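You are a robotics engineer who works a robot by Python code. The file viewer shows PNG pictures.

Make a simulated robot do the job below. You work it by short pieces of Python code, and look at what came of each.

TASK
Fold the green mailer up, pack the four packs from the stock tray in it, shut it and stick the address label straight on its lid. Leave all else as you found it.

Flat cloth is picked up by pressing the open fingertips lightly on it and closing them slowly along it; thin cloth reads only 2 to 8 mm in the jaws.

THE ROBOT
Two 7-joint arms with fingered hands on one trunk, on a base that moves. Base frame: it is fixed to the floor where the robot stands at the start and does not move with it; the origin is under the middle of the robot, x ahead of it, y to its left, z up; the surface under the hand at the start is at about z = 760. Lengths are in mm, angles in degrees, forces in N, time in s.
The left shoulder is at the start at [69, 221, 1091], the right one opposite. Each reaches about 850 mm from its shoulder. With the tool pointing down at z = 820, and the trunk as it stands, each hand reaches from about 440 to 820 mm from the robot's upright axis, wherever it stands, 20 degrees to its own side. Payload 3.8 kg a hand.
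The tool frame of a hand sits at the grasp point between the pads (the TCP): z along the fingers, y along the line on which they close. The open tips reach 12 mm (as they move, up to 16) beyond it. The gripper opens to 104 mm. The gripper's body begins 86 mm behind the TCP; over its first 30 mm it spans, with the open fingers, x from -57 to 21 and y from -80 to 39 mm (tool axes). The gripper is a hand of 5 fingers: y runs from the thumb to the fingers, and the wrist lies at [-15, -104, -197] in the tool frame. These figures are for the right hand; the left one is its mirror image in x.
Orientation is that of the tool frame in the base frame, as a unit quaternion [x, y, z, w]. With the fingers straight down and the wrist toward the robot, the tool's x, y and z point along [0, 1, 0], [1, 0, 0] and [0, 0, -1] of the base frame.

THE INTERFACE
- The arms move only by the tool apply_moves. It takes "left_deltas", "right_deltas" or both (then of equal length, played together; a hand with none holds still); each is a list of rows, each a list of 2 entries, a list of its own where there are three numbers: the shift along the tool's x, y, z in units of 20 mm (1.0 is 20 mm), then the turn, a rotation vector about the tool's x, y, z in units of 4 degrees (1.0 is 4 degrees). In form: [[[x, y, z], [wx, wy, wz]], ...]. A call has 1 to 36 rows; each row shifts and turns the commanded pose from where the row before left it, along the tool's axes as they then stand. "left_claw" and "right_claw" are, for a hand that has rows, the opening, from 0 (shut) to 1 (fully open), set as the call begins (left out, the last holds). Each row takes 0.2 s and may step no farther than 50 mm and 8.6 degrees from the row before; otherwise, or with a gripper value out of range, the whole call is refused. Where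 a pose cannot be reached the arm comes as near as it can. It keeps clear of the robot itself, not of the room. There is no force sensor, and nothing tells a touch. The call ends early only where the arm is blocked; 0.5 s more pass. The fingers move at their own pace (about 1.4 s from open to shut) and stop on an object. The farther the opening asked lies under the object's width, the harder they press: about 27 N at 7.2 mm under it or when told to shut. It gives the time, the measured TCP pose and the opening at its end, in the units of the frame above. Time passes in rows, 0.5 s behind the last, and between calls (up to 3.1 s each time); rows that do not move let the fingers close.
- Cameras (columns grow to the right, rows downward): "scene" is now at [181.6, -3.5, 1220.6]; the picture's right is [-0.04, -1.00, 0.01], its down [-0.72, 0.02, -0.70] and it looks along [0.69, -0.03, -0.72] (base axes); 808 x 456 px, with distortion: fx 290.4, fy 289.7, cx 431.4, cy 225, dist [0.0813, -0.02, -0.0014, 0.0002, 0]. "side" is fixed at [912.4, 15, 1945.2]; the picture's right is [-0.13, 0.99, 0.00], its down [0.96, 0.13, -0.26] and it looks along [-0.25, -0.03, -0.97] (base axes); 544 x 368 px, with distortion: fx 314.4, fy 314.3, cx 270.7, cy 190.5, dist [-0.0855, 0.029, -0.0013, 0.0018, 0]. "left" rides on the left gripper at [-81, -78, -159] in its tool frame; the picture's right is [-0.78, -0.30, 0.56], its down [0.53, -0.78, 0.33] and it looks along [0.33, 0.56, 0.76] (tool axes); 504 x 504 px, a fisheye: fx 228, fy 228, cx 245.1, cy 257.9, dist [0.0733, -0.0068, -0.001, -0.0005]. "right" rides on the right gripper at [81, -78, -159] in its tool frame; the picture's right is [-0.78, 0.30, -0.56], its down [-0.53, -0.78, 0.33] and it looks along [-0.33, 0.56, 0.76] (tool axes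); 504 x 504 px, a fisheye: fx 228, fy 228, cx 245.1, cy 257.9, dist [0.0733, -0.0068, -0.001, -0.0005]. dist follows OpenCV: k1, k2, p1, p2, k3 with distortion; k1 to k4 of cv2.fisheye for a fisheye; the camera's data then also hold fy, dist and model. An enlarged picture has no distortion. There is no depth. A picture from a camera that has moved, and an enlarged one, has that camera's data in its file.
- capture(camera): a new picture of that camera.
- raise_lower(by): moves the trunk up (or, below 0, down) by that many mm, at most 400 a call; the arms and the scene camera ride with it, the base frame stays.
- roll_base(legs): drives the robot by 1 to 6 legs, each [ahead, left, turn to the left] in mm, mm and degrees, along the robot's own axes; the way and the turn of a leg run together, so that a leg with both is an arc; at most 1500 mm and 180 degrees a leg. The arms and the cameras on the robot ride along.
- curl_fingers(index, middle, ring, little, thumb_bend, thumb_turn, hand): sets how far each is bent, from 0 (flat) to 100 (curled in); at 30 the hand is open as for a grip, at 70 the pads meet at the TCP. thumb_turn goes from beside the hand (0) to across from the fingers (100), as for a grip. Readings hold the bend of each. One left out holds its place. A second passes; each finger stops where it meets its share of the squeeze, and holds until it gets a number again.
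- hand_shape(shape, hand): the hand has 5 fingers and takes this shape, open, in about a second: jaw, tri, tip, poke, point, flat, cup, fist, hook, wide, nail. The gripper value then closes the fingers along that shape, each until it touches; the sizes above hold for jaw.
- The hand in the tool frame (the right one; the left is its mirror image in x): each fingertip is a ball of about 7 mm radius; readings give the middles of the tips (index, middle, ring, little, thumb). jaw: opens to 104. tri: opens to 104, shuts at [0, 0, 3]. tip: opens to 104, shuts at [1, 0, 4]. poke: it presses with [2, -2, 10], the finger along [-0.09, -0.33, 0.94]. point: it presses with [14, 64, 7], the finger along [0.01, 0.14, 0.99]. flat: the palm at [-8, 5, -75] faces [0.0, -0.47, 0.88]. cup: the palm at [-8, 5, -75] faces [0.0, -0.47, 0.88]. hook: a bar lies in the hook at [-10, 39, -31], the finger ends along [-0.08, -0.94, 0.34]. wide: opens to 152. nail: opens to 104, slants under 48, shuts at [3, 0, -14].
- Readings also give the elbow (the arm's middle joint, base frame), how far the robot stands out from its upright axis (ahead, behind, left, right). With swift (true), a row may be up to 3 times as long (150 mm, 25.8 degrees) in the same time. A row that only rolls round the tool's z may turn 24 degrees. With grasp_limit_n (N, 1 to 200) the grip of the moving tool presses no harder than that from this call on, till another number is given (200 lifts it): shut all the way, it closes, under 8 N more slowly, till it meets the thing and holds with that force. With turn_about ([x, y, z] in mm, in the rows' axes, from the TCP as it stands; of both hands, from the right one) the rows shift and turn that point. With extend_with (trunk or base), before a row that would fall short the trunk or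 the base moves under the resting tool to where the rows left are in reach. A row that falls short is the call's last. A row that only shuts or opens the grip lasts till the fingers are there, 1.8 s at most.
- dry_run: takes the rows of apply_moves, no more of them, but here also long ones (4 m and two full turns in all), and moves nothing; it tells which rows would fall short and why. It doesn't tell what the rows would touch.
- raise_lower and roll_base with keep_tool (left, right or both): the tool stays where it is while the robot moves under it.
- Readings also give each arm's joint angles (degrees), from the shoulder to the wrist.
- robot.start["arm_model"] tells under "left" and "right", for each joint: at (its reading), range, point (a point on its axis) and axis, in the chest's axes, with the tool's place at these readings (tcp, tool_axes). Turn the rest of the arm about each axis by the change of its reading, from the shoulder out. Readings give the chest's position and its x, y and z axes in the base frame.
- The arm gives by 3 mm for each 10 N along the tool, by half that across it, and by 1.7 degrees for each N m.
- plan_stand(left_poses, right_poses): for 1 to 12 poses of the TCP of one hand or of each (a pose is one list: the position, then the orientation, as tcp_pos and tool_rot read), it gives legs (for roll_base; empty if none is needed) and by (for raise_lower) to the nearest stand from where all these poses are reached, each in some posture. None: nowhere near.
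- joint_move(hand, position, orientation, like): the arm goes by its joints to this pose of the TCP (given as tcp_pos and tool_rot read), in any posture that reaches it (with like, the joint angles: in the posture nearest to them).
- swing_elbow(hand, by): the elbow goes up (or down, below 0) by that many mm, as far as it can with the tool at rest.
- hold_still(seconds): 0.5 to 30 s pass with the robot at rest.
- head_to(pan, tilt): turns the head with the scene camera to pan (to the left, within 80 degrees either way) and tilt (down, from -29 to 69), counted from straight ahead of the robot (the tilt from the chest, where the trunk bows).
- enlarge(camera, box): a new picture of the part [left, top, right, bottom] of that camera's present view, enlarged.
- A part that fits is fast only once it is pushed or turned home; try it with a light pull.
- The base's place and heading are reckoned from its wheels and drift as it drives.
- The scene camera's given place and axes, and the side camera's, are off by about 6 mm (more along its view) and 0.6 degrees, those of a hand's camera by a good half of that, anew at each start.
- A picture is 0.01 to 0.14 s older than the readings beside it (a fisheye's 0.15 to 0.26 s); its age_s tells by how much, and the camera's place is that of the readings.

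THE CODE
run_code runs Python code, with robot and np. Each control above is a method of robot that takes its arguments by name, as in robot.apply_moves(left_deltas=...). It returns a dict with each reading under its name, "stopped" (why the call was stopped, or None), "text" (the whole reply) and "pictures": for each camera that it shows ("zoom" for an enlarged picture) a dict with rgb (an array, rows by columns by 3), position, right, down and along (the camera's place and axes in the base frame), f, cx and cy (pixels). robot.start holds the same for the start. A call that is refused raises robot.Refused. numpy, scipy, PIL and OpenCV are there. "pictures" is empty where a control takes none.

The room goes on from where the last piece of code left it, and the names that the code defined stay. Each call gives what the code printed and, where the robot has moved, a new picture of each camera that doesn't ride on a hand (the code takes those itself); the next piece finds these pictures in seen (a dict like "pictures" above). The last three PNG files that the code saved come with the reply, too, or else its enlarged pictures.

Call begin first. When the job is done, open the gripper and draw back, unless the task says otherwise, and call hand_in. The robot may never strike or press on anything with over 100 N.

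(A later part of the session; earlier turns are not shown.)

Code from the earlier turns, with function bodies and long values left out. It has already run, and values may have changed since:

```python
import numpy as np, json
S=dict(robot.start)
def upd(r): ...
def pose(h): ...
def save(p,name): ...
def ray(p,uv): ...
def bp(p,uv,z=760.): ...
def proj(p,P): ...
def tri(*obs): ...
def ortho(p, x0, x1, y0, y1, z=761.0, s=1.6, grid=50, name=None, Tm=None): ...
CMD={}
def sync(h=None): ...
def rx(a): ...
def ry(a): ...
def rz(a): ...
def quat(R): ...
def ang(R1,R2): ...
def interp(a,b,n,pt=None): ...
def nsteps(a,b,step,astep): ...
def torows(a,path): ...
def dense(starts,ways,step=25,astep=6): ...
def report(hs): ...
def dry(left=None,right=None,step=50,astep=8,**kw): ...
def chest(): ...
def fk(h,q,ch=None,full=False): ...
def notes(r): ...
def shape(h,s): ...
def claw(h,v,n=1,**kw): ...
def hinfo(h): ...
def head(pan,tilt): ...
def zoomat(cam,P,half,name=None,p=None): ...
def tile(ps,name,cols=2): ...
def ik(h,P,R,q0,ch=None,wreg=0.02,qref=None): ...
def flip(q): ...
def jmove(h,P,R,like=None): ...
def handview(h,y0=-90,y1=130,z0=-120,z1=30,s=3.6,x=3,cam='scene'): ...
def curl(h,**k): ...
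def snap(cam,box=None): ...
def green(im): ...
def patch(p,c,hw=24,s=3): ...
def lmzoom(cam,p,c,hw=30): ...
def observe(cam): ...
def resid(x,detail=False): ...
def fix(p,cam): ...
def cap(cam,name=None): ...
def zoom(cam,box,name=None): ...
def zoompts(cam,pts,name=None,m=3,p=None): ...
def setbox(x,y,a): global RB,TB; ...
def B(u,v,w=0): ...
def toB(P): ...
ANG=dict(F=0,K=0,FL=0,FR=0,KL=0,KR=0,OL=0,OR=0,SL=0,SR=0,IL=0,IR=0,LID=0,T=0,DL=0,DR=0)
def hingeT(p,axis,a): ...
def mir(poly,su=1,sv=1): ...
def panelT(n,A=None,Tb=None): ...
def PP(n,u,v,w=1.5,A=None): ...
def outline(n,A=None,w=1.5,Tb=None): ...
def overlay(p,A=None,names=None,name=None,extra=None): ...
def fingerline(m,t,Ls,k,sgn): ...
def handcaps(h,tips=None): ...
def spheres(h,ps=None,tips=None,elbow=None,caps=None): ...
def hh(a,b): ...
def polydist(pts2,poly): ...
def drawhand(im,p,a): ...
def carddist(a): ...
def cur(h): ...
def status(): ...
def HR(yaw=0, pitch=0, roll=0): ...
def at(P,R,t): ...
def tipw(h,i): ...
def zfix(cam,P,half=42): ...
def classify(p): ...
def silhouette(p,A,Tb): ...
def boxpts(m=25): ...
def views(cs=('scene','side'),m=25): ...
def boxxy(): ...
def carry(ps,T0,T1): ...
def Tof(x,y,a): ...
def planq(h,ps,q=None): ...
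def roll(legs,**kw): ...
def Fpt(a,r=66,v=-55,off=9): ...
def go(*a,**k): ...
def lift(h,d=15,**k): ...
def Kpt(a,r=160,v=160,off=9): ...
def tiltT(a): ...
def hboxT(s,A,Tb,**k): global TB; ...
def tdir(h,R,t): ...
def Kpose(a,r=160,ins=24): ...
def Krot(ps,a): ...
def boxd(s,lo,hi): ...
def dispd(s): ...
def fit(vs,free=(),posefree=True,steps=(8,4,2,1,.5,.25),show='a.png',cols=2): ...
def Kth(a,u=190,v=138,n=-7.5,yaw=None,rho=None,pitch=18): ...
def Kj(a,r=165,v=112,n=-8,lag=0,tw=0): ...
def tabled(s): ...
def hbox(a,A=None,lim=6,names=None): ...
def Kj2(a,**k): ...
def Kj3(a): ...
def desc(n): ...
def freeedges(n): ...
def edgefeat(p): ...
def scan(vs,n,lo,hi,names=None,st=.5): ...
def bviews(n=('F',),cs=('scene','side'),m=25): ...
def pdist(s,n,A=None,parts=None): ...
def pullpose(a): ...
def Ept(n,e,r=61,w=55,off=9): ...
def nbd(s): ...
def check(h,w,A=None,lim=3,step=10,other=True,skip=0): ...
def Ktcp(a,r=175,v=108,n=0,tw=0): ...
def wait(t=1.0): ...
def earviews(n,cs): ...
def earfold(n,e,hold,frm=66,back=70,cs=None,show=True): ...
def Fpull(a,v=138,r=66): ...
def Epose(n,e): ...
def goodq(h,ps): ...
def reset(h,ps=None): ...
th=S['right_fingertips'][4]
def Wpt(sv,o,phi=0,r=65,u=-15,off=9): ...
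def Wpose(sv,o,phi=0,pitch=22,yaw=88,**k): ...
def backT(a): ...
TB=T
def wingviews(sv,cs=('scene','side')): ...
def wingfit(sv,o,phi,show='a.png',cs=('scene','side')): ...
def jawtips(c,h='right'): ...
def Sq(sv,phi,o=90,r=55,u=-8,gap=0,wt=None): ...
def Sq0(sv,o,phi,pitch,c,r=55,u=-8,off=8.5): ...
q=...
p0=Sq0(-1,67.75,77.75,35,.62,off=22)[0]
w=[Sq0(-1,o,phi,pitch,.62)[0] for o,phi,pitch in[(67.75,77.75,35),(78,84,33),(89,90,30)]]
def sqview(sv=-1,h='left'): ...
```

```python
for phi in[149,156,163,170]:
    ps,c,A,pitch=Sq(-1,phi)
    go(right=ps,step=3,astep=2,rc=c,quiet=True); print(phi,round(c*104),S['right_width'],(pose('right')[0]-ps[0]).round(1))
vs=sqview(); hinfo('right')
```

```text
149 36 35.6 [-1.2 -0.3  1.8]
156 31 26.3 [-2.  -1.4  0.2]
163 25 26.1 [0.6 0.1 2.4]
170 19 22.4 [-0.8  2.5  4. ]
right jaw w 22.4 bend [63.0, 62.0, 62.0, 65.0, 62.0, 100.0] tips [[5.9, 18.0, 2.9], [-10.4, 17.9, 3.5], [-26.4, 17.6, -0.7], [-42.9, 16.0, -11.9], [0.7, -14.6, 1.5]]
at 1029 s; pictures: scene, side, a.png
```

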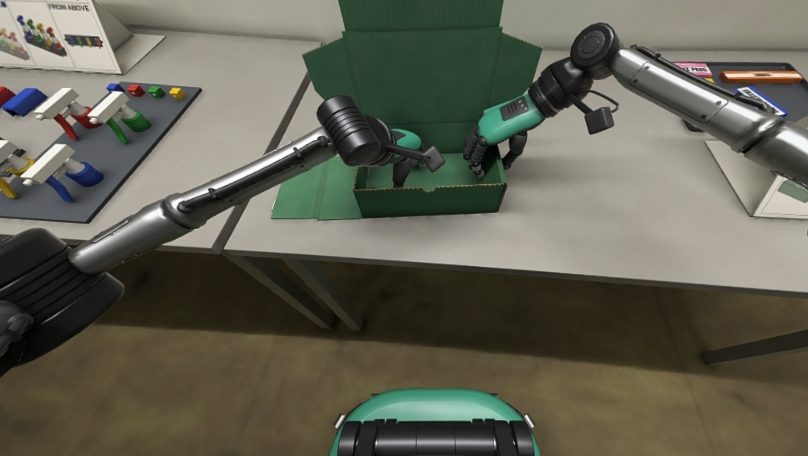

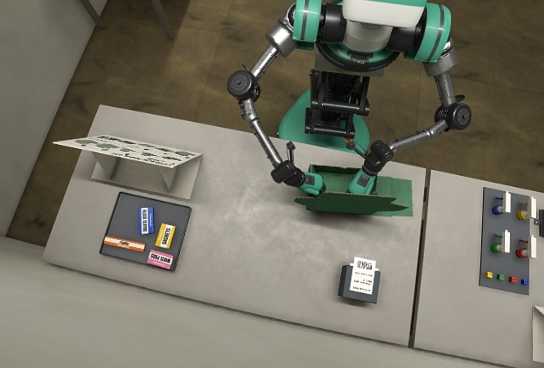

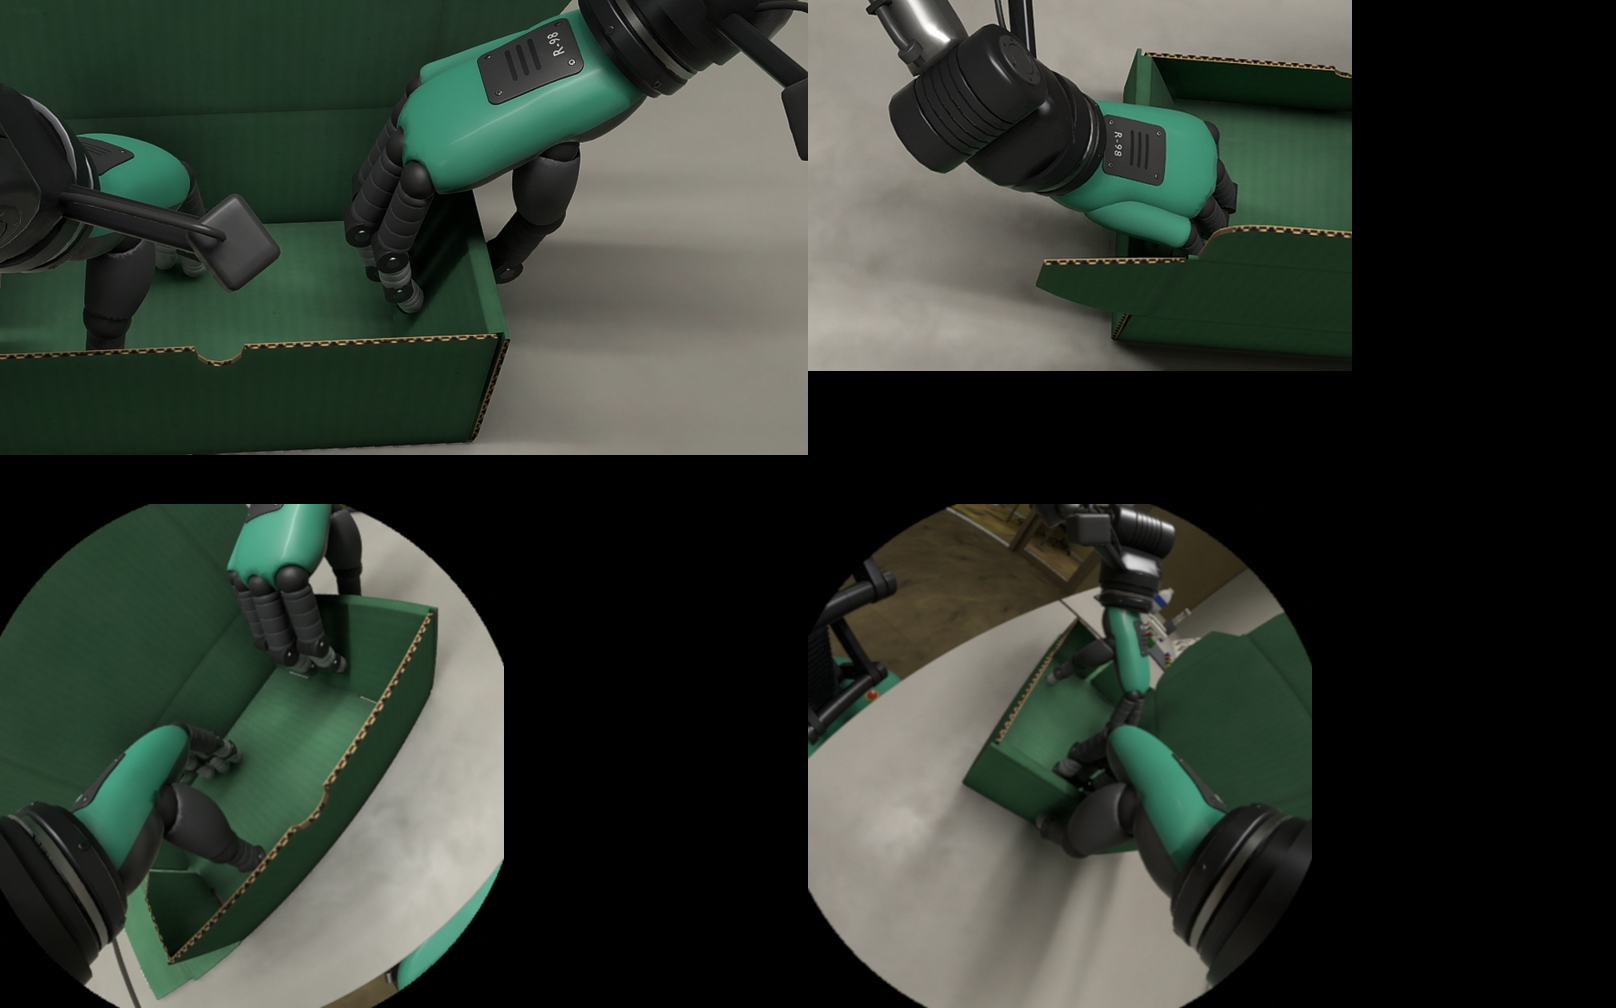

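```python
ps,c,A,pitch=Sq(-1,180); ps=(ps[0]+RB@np.array([0,1.5,3]),ps[1])
go(right=ps,step=1,astep=2,rc=0.04); wait(1); hinfo('right'); report(['right'])
vs=sqview()
zl=zoompts('left',[B(-76,-90,0),B(76,-90,0),B(-76,-126,60),B(76,-126,60)],'z.png')
```

```text
right at [568.8 126.4 797.2] err [-1.31  4.29  4.2 ] aerr 0.7 w 20.0 q [76.8, 39.5, -68.3, 79.4, 103.3, -71.5, -62.1]
right jaw w 19.9 bend [62.0, 62.0, 63.0, 65.0, 63.0, 100.0] tips [[5.3, 17.8, 4.2], [-10.2, 19.1, 3.0], [-28.5, 17.7, -1.1], [-42.9, 15.4, -12.1], [-0.2, -13.9, 1.5]]
right at [568.5 126.1 797.3] err [-1.61  3.99  4.3 ] aerr 0.6 w 19.9 q [76.9, 39.5, -68.4, 79.7, 103.0, -71.5, -62.0]
at 1031 s; pictures: scene, side, a.png, z.png
```

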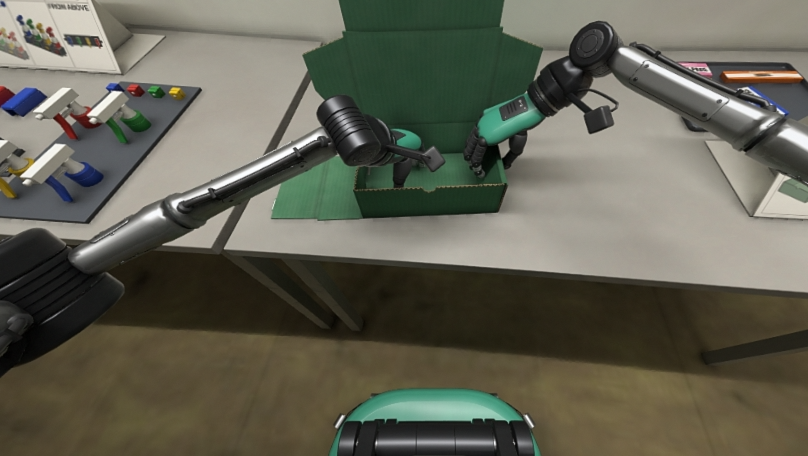

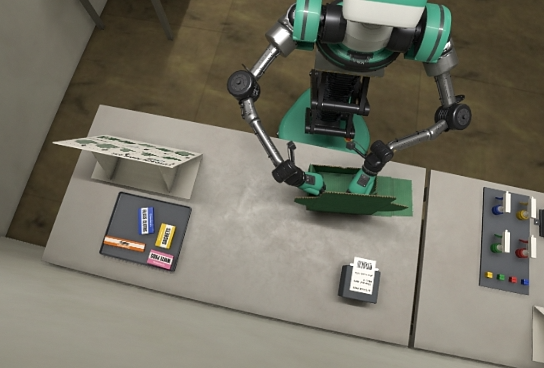

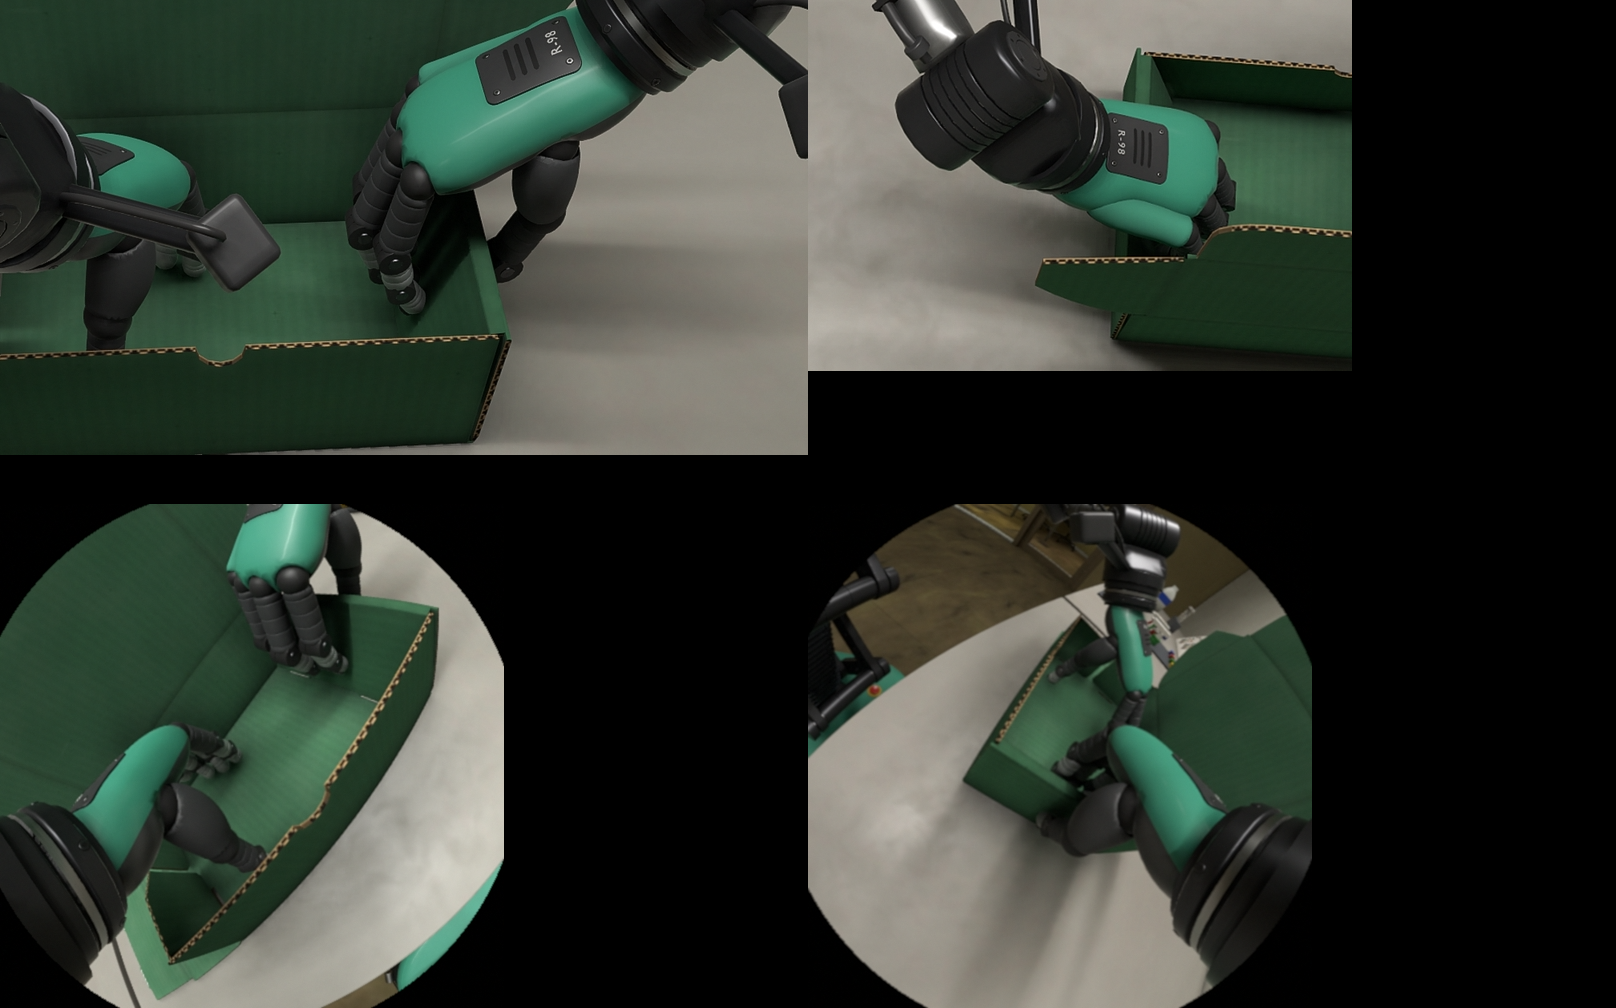

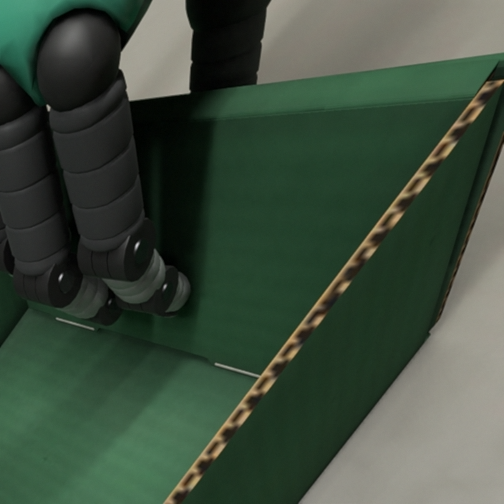

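```python
P,R=CMD['right']
go(right=(P+np.array([0,1,4.5]),R),step=1,rc=0,grasp_limit_n=200); wait(1); hinfo('right'); report(['right'])
P,R=CMD['right']
go(right=(P+np.array([0,0,2.5]),R),step=1); wait(1); hinfo('right'); report(['right'])
zl=zoompts('left',[B(-76,-90,0),B(76,-90,0),B(-76,-126,60),B(76,-126,60)],'z.png')
```

```text
right at [568.9 126.2 796.7] err [-1.21  3.09 -0.8 ] aerr 0.4 w 18.8 q [77.1, 39.4, -68.5, 79.6, 102.8, -71.9, -61.6]
right jaw w 17.9 bend [64.0, 64.0, 64.0, 66.0, 64.0, 100.0] tips [[5.3, 15.9, 2.8], [-10.6, 14.8, 3.2], [-28.1, 15.9, -1.2], [-42.9, 15.4, -12.1], [0.7, -13.9, 2.2]]
right at [568.9 125.9 796.6] err [-1.21  2.79 -0.9 ] aerr 0.4 w 17.9 q [77.1, 39.4, -68.5, 79.6, 102.7, -71.9, -61.6]
right at [569.3 125.5 797.9] err [-0.81  2.39 -2.1 ] aerr 0.3 w 17.0 q [77.1, 39.5, -68.5, 79.7, 102.7, -72.1, -61.5]
right jaw w 14.3 bend [68.0, 67.0, 67.0, 68.0, 65.0, 100.0] tips [[6.7, 12.4, 3.4], [-11.6, 13.3, 1.4], [-26.1, 13.9, -1.5], [-43.3, 12.6, -11.7], [-0.2, -10.6, 2.0]]
right at [569.6 122.1 798.2] err [-0.51 -1.01 -1.8 ] aerr 0.3 w 14.3 q [77.2, 39.6, -68.5, 79.7, 102.6, -72.1, -61.4]
at 1035 s; pictures: scene, side, z.png
```

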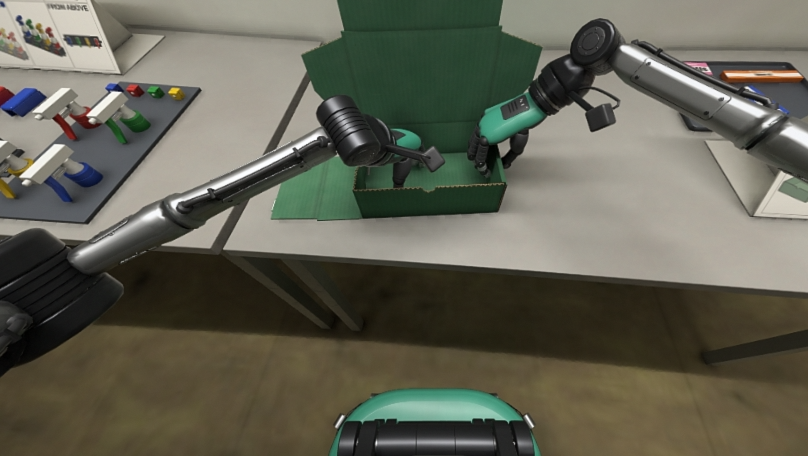

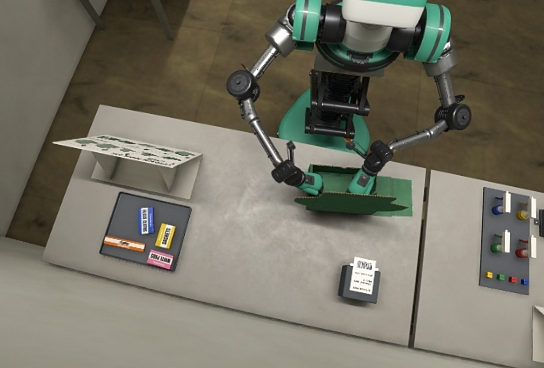

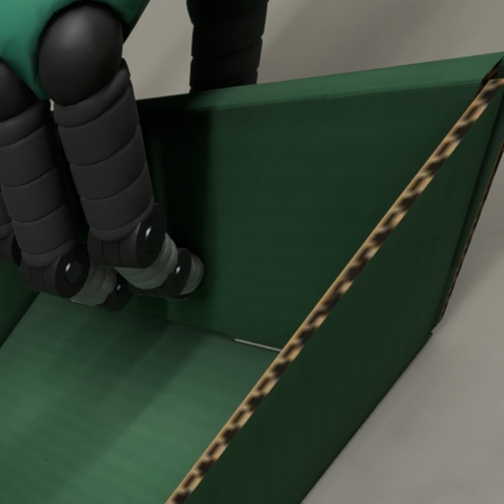

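```python
wait(5); hinfo('right')
P,R=CMD['right']
go(right=(P+np.array([0,0,-6]),R),step=1.5); wait(2); hinfo('right'); report(['right'])
z1=zoompts('left',[B(-62,-105,0),B(-20,-105,0),B(-62,-126,15),B(-20,-126,15)])
z2=zoompts('scene',[B(80,-95,0),B(0,-95,0),B(80,-130,80),B(-80,-130,80)])
z3=zoompts('side',[B(-85,-95,0),B(0,-95,0),B(-85,-135,80),B(20,-135,80)])
tile([z1,z2,z3,cap('right')],'a.png')
```

```text
right jaw w 6.4 bend [70.0, 70.0, 70.0, 70.0, 67.0, 100.0] tips [[8.6, 8.1, 2.9], [-10.0, 8.7, 3.3], [-26.5, 8.7, -1.3], [-41.9, 10.5, -12.7], [1.4, -9.9, 1.8]]
right at [569.7 123.8 796.7] err [-0.41  0.69  2.7 ] aerr 0.1 w 6.4 q [78.0, 39.6, -70.1, 79.2, 103.6, -71.1, -61.9]
right jaw w 6.4 bend [70.0, 70.0, 70.0, 70.0, 67.0, 100.0] tips [[8.1, 8.0, 3.2], [-9.8, 9.5, 1.6], [-26.5, 8.7, -1.3], [-41.9, 10.5, -12.7], [1.4, -9.9, 1.8]]
right at [569.8 123.8 796.7] err [-0.31  0.69  2.7 ] aerr 0.2 w 6.4 q [78.1, 39.6, -70.1, 79.2, 103.6, -71.1, -61.9]
at 1043 s; pictures: scene, side, a.png
```

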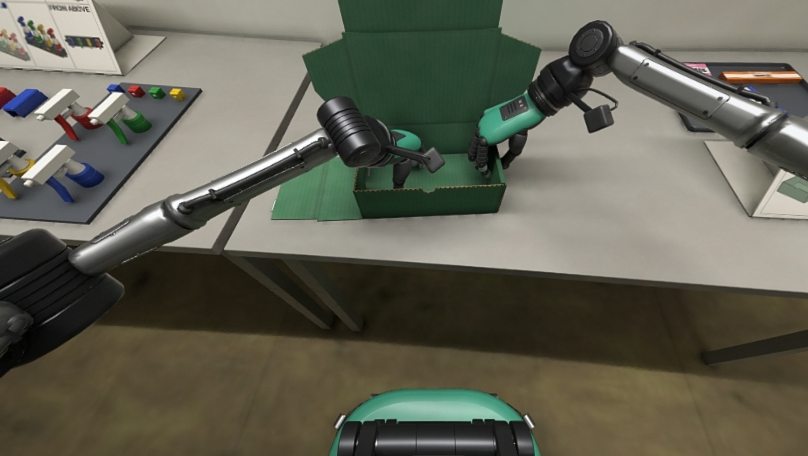

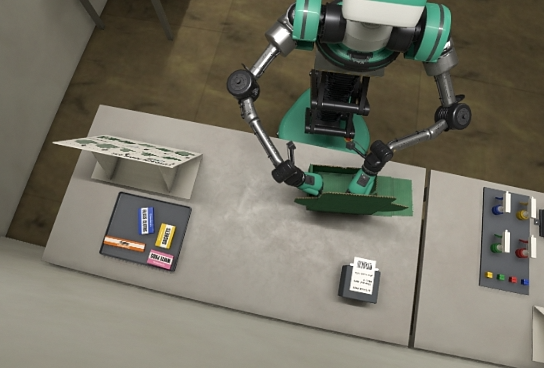

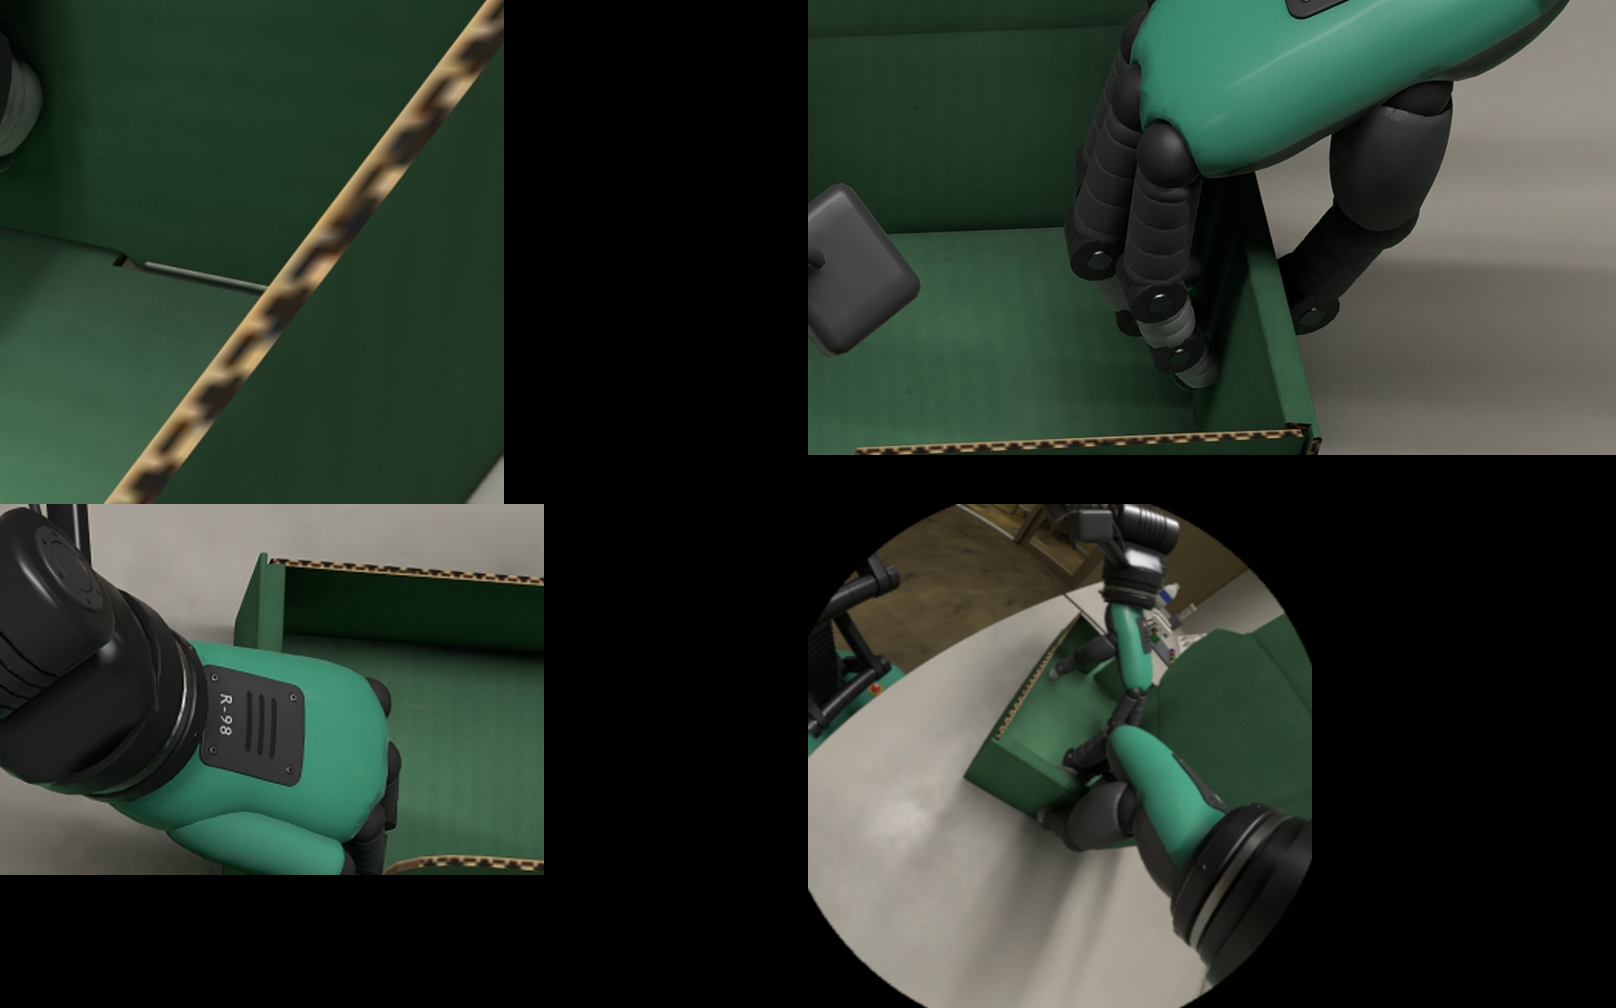

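```python
wait(20)
P,R=CMD['right']; go(right=(P+np.array([0,0,2]),R),step=1.5,quiet=True)
claw('right',.4,n=4); wait(1)
P,R=CMD['right']; go(right=(P+np.array([0,0,95]),R),step=15)
z1=zoompts('left',[B(-76,-100,0),B(76,-100,0),B(-76,-126,45),B(76,-126,45)])
z2=zoompts('scene',[B(80,-95,0),B(0,-95,0),B(80,-130,80),B(-80,-130,80),B(-80,-130,0)])
z3=zoompts('side',[B(-85,-95,0),B(0,-95,0),B(-85,-135,80),B(80,-135,80)])
tile([z1,z2,z3,cap('right')],'a.png')
```

```text
right at [569.4 123.6 890.7] err [-0.71  0.49 -0.3 ] aerr 0.2 w 39.2 q [84.9, 40.5, -65.4, 82.7, 105.4, -79.6, -54.7]
at 1069 s; pictures: scene, side, a.png
```

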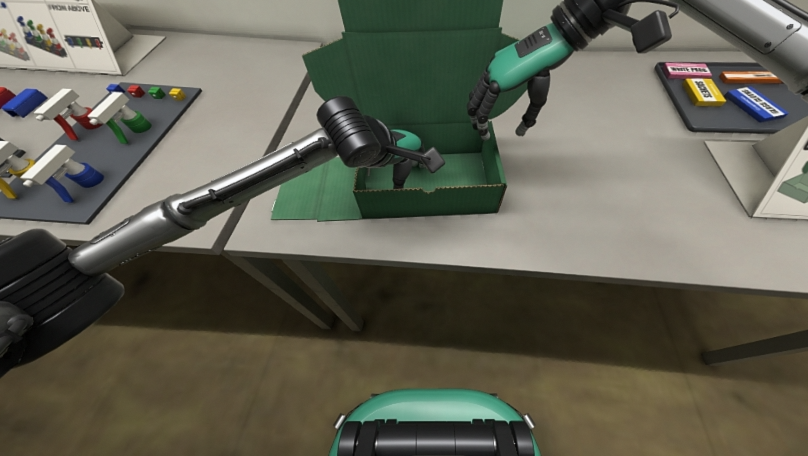

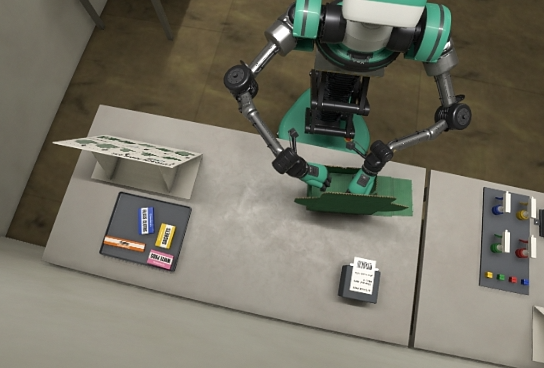

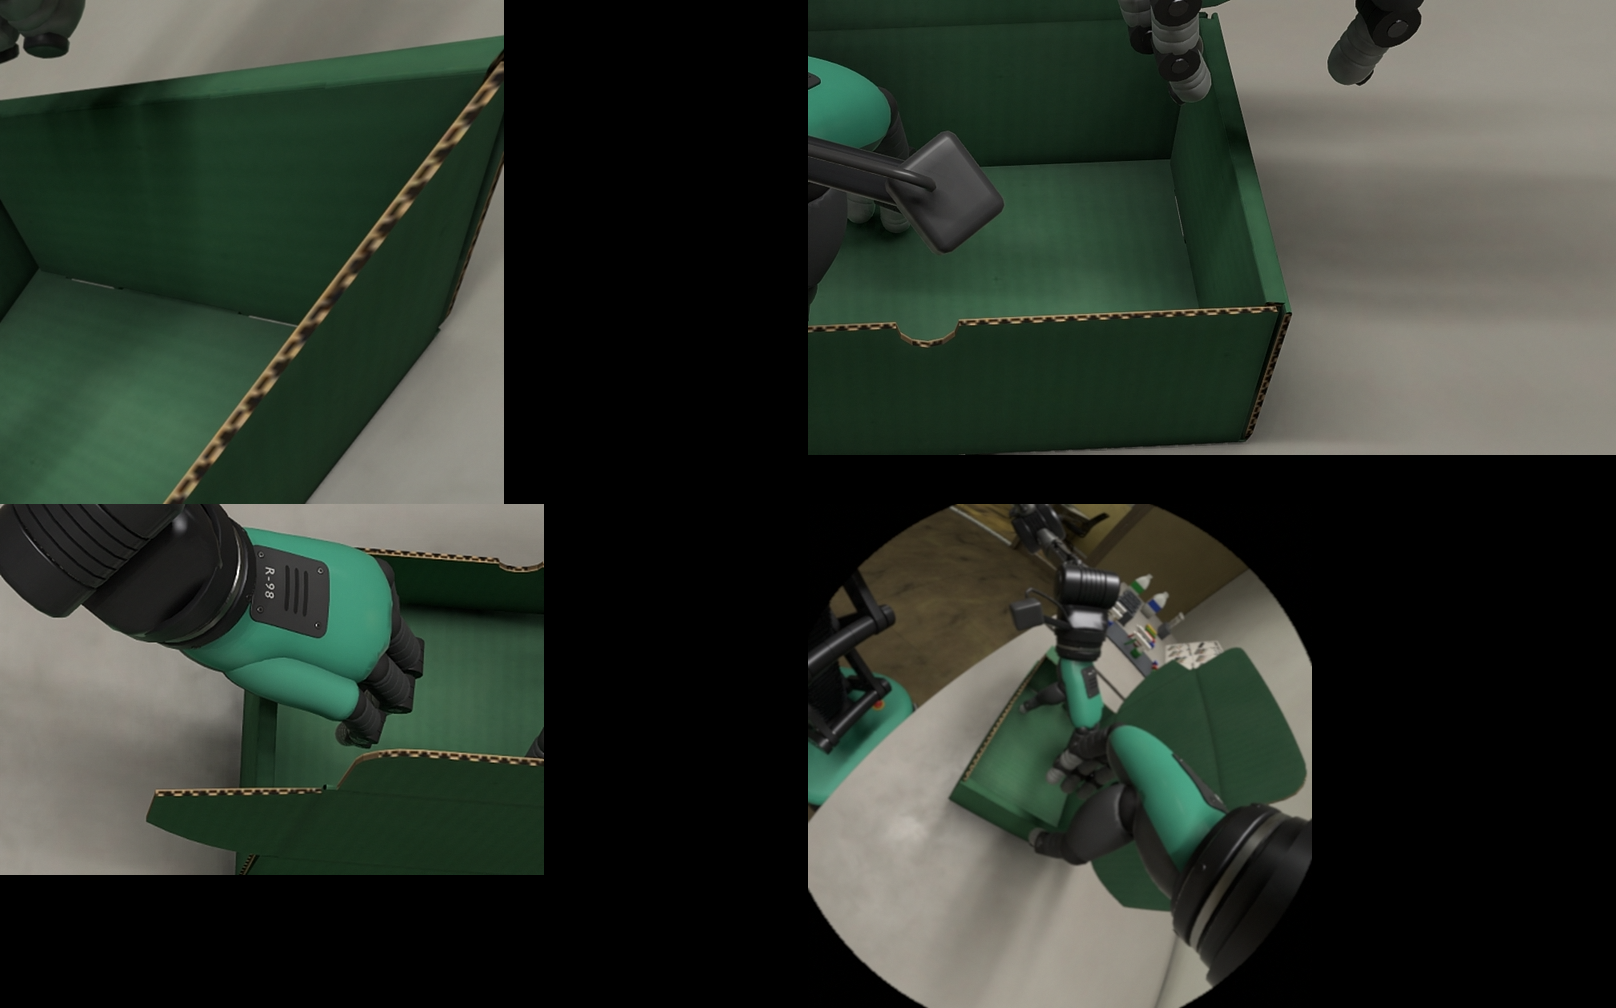

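```python
ANG.update(OR=90,SR=90,IR=90,FR=90,KR=90)
P,R=CMD['left']
w=[(P+np.array([0,0,15]),R),(P+np.array([0,0,125]),R)]
check('left',w,skip=3)
go(left=w,step=12); sync('left')
vs=views(); fit(vs,['K','LID','F'],steps=(2,1,.5,.25))
```

```text
check left hands 73.0 room 143.5 ikerr 0.0
left at [565.5 282.5 890.3] err [0.57 0.08 0.3 ] aerr 0.1 w 93.0 q [72.0, 35.2, -56.8, 110.4, 46.4, -82.1, 39.5]
fit {'x': 571.5, 'y': 245.5, 'a': 2.9, 'K': 87.7, 'LID': 0.5, 'F': 91.8} 5034
at 1072 s; pictures: scene, side, a.png
```

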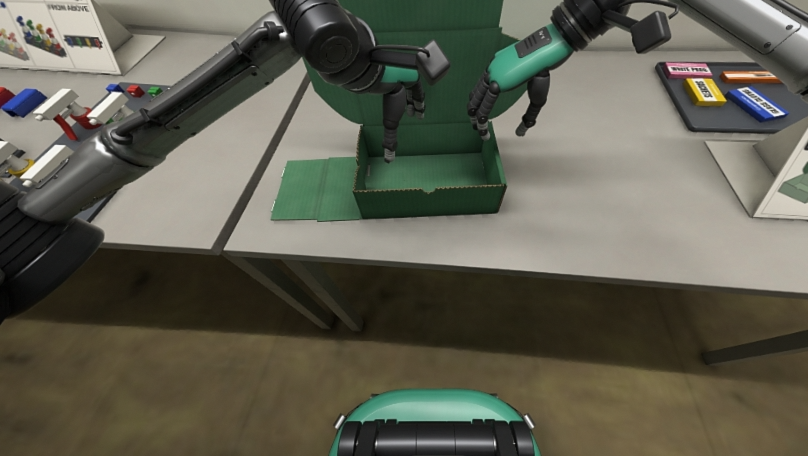

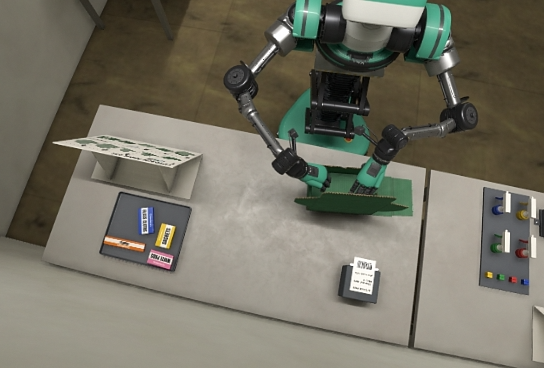

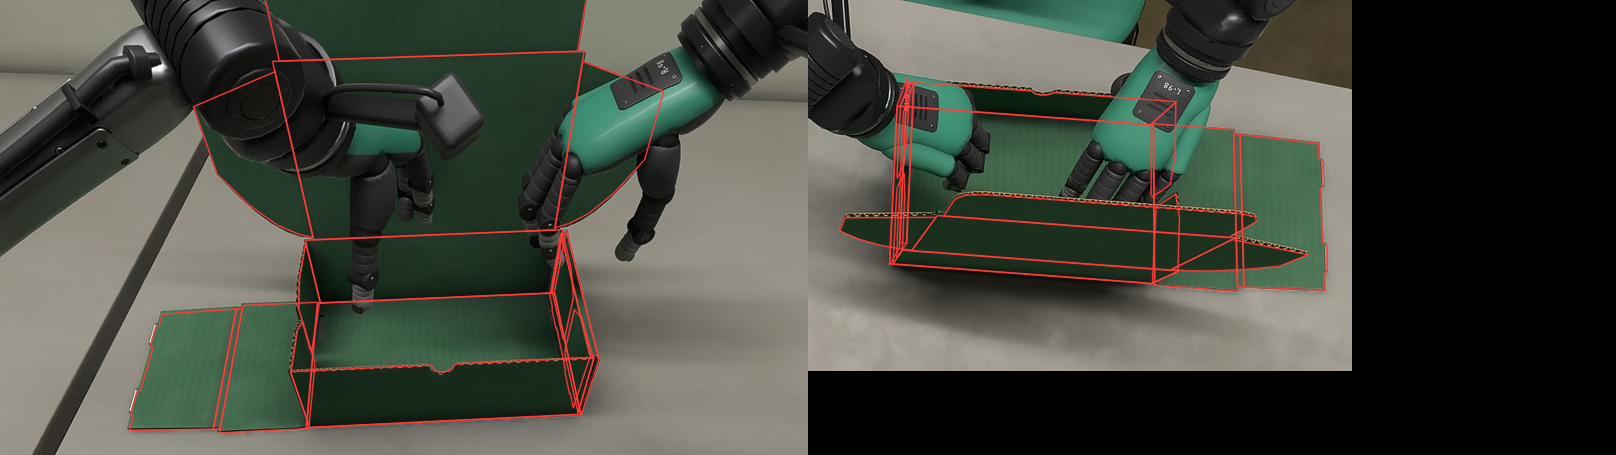

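```python
thl0=th*np.array([-1,1,1]); print('th',th)
RL=HR(-88,22)
pre=at(B(-20,335,90),RL,thl0)
P,R=CMD['left']
w=[(B(-40,130,150),HR(-45,8)),(B(-30,250,130),HR(-75,18)),pre]
check('left',w); 
q=None
for ps in w+[at(B(-20,305,16),RL,thl0)]:
    q,el,e=planq('left',ps,q); print(np.round(q),np.round(el),round(e,1))
for v in(45,30,-30):
  for pitch in(0,-8):
    ps=(B(-77,v,66),HR(0,pitch)); q,el,e=planq('right',ps); ps2=carry(ps,TB,backT(16)); q2,el2,e2=planq('right',ps2,q); print(v,pitch,np.round(q),round(e,1),np.round(q2),round(e2,1))
```

```text
th [2.5, -21.2, -14.7]
check left hands 81.3 room 63.3 ikerr 0.0
[ 61.  61. -44. 122.  71. -63.  11.] [ 220.  703. 1002.] 0.0
[ 38.  60. -15.  98. 110. -75. -57.] [179. 706. 965.] 0.1
[ 47.  52. -18.  72. 113. -94. -81.] [215. 682. 953.] 0.0
[ 42.  47. -21.  70. 110. -88. -87.] [213. 665. 926.] 0.0
45 0 [  65.   16.  -68.  111.   22. -100.   69.] 0.1 [  72.    9.  -58.   95.   39. -107.   60.] 0.0
45 -8 [  71.   16.  -69.  106.   34. -100.   70.] 0.1 [  77.    8.  -60.   87.   50. -106.   60.] 0.0
30 0 [ 64.  19. -67. 113.  22. -99.  68.] 0.1 [  71.   11.  -57.   97.   39. -107.   59.] 0.0
30 -8 [ 70.  19. -68. 108.  35. -99.  69.] 0.1 [  76.   11.  -59.   89.   50. -106.   59.] 0.0
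-30 0 [ 60.  29. -62. 120.  25. -97.  65.] 0.1 [  69.   21.  -54.  104.   43. -106.   56.] 0.0
-30 -8 [ 67.  29. -64. 115.  37. -97.  65.] 0.1 [  75.   20.  -57.   96.   53. -106.   56.] 0.0
at 1072 s; pictures: none, as the robot has not moved
```

```python
go(left=w,step=22,astep=6)
shape('left','nail'); claw('left',.25,n=3); wait(1); curl('left',index=100); wait(2); hinfo('left')
P,R=CMD['right']
w=[(B(-30,-100,150),HR(65,0)),(B(-60,-30,150),HR(30,0)),(B(-77,35,130),HR(0,0))]
check('right',w)
go(right=w,step=22,astep=6)
shape('right','tip'); claw('right',.35,n=3); wait(1.5); hinfo('right'); status()
```

```text
left at [538.8 554.8 844.7] err [-0.22  0.62 -0.61] aerr 0.3 w 92.9 q [52.9, 60.4, -34.5, 72.5, 124.7, -86.6, -84.7]
left fingers w 31.1 bend [100.0, 93.0, 95.0, 96.0, 50.0, 99.0] tips [[-4.5, -5.8, -58.6], [9.6, -4.3, -48.0], [24.9, -7.0, -55.4], [35.9, -8.5, -62.1], [-1.7, -20.5, -15.3]]
check right hands 230.5 room 248.9 ikerr 0.0
right at [492.1 277.3 889.4] err [-0.71  0.79 -1.6 ] aerr 0.4 w 39.2 q [91.6, 22.0, -80.8, 113.9, 46.4, -95.3, 82.9]
right tip w 36.5 bend [56.0, 93.0, 95.0, 96.0, 56.0, 100.0] tips [[0.0, 25.4, 4.1], [-9.2, -4.2, -47.1], [-25.1, -6.9, -54.5], [-36.5, -7.9, -61.6], [0.5, -25.9, 2.7]]
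hands (229.9, 'idx0', 'cam') card (293.3, 'fore') L  R
at 1091 s; pictures: scene, side
```

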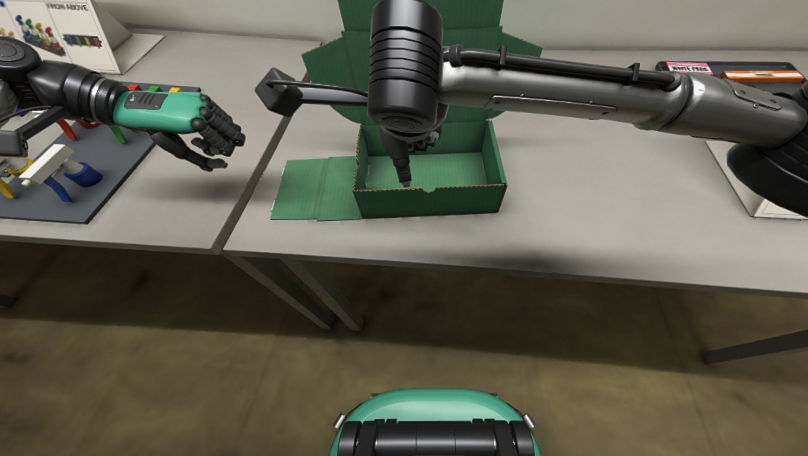

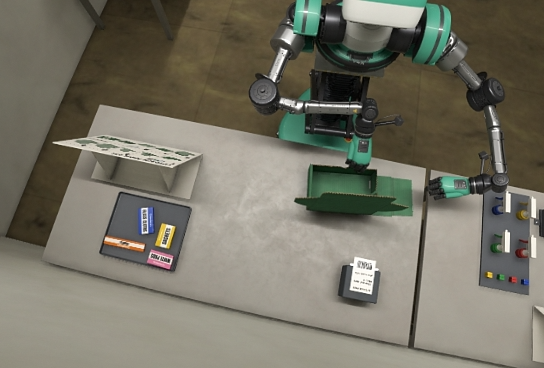

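```python
thl=np.array([-2.0,-20.8,-15.0])
sync('right'); sync('left')
for v,w_ in[(305,16),(274,16)]:
    ps=at(B(-20,v,w_),RL,thl); q,el,e=planq('left',ps); s=spheres('left',ps,caps=handcaps('left'),elbow=el); print(v,nbd(s),tabled(s),np.round(q))
G=(B(-77.3,35,66),HR(0,0))
check('right',[G],skip=0)
go(right=G,step=12)
claw('right',0,n=6,grasp_limit_n=20); wait(1.5); hinfo('right'); report(['right'])
vs=views(); fit(vs,[],steps=(2,1,.5,.25))
```

```text
305 (20.5, 'wrist') (9.3, 'th1') [ 48.  55. -37.  70. 122. -81. -90.]
274 (47.7, 'wrist') (9.3, 'th1') [ 48.  54. -38.  74. 121. -77. -87.]
check right hands 207.8 room 276.9 ikerr 0.0
right at [492.1 275.9 829. ] err [-0.41 -0.59  2.  ] aerr 0.2 w 36.5 q [86.7, 22.7, -87.1, 112.7, 38.9, -89.7, 85.4]
right tip w 0.1 bend [70.0, 100.0, 100.0, 100.0, 70.0, 100.0] tips [[2.2, 3.8, 3.9], [-9.2, -3.0, -59.3], [-25.4, -3.6, -66.2], [-36.9, -4.7, -70.6], [-0.2, -8.3, 3.0]]
right at [492. 276. 829.] err [-0.51 -0.49  2.  ] aerr 0.2 w 0.1 q [86.7, 22.6, -87.1, 112.7, 38.8, -89.8, 85.5]
fit {'x': 573.0, 'y': 246.0, 'a': 3.6} 5164
at 1097 s; pictures: scene, side, a.png
```

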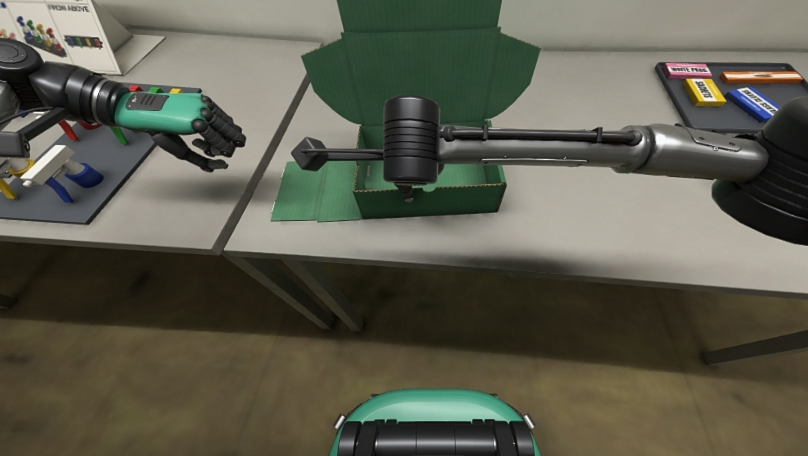

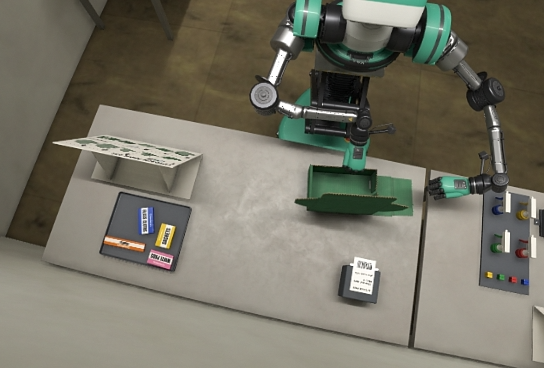

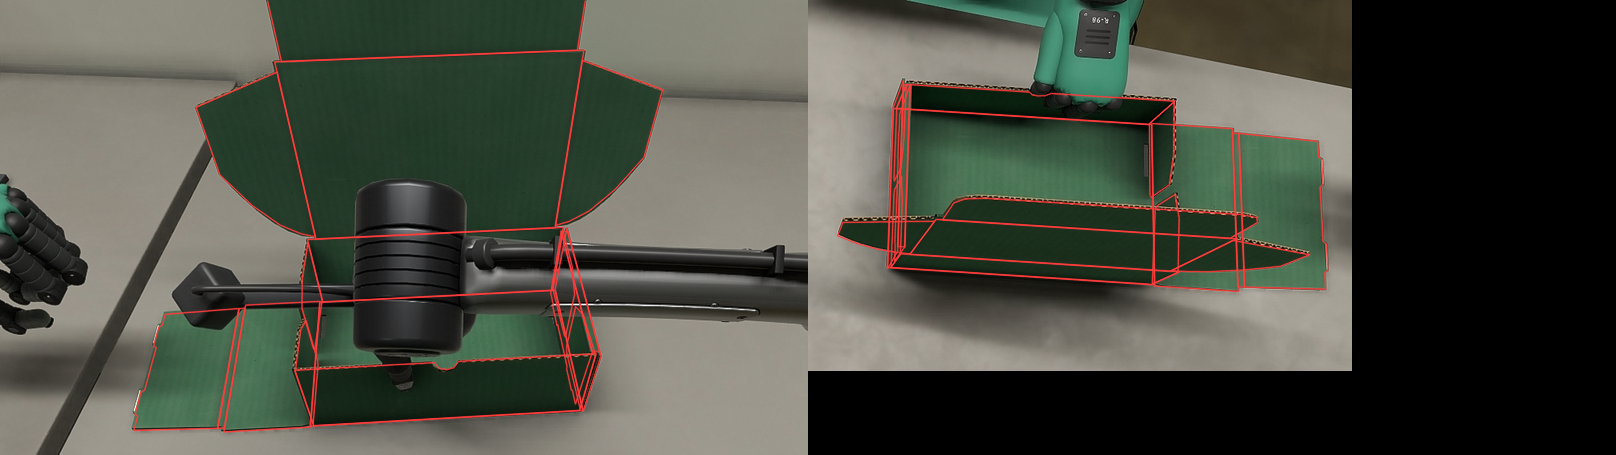

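```python
RL=HR(-88,22)
go(left=[at(B(-20,318,50),RL,thl),at(B(-20,310,16),RL,thl)],step=12)
TB0=TB.copy(); G0=CMD['right']
go(right=[carry(G0,TB0,backT(a)) for a in(4,8,12,16)],step=6,astep=2)
T16=backT(16)
def ovT(p,T):
    global TB
    o=TB; TB=T
    try: return overlay(p)
    finally: TB=o
vs=[zoompts(c,[B(u,v,w) for u in(-90,90) for v in(100,340) for w in(0,90)],m=0) for c in('scene','side')]
tile([ovT(p,T16) for p in vs]+[cap('left'),cap('right')],'a.png'); print(toB(tipw('left',4)))
```

```text
left at [536.  528.4 773.2] err [-2.18 -1.16  2.32] aerr 0.6 w 31.1 q [46.9, 55.6, -35.5, 71.0, 121.7, -80.7, -90.4]
right at [516.6 277.7 871.5] err [-0.47 -0.32  3.42] aerr 0.4 w 0.1 q [90.0, 17.7, -77.5, 96.7, 59.0, -93.5, 71.3]
[-21.76 308.94  18.78]
at 1102 s; pictures: scene, side, a.png
```

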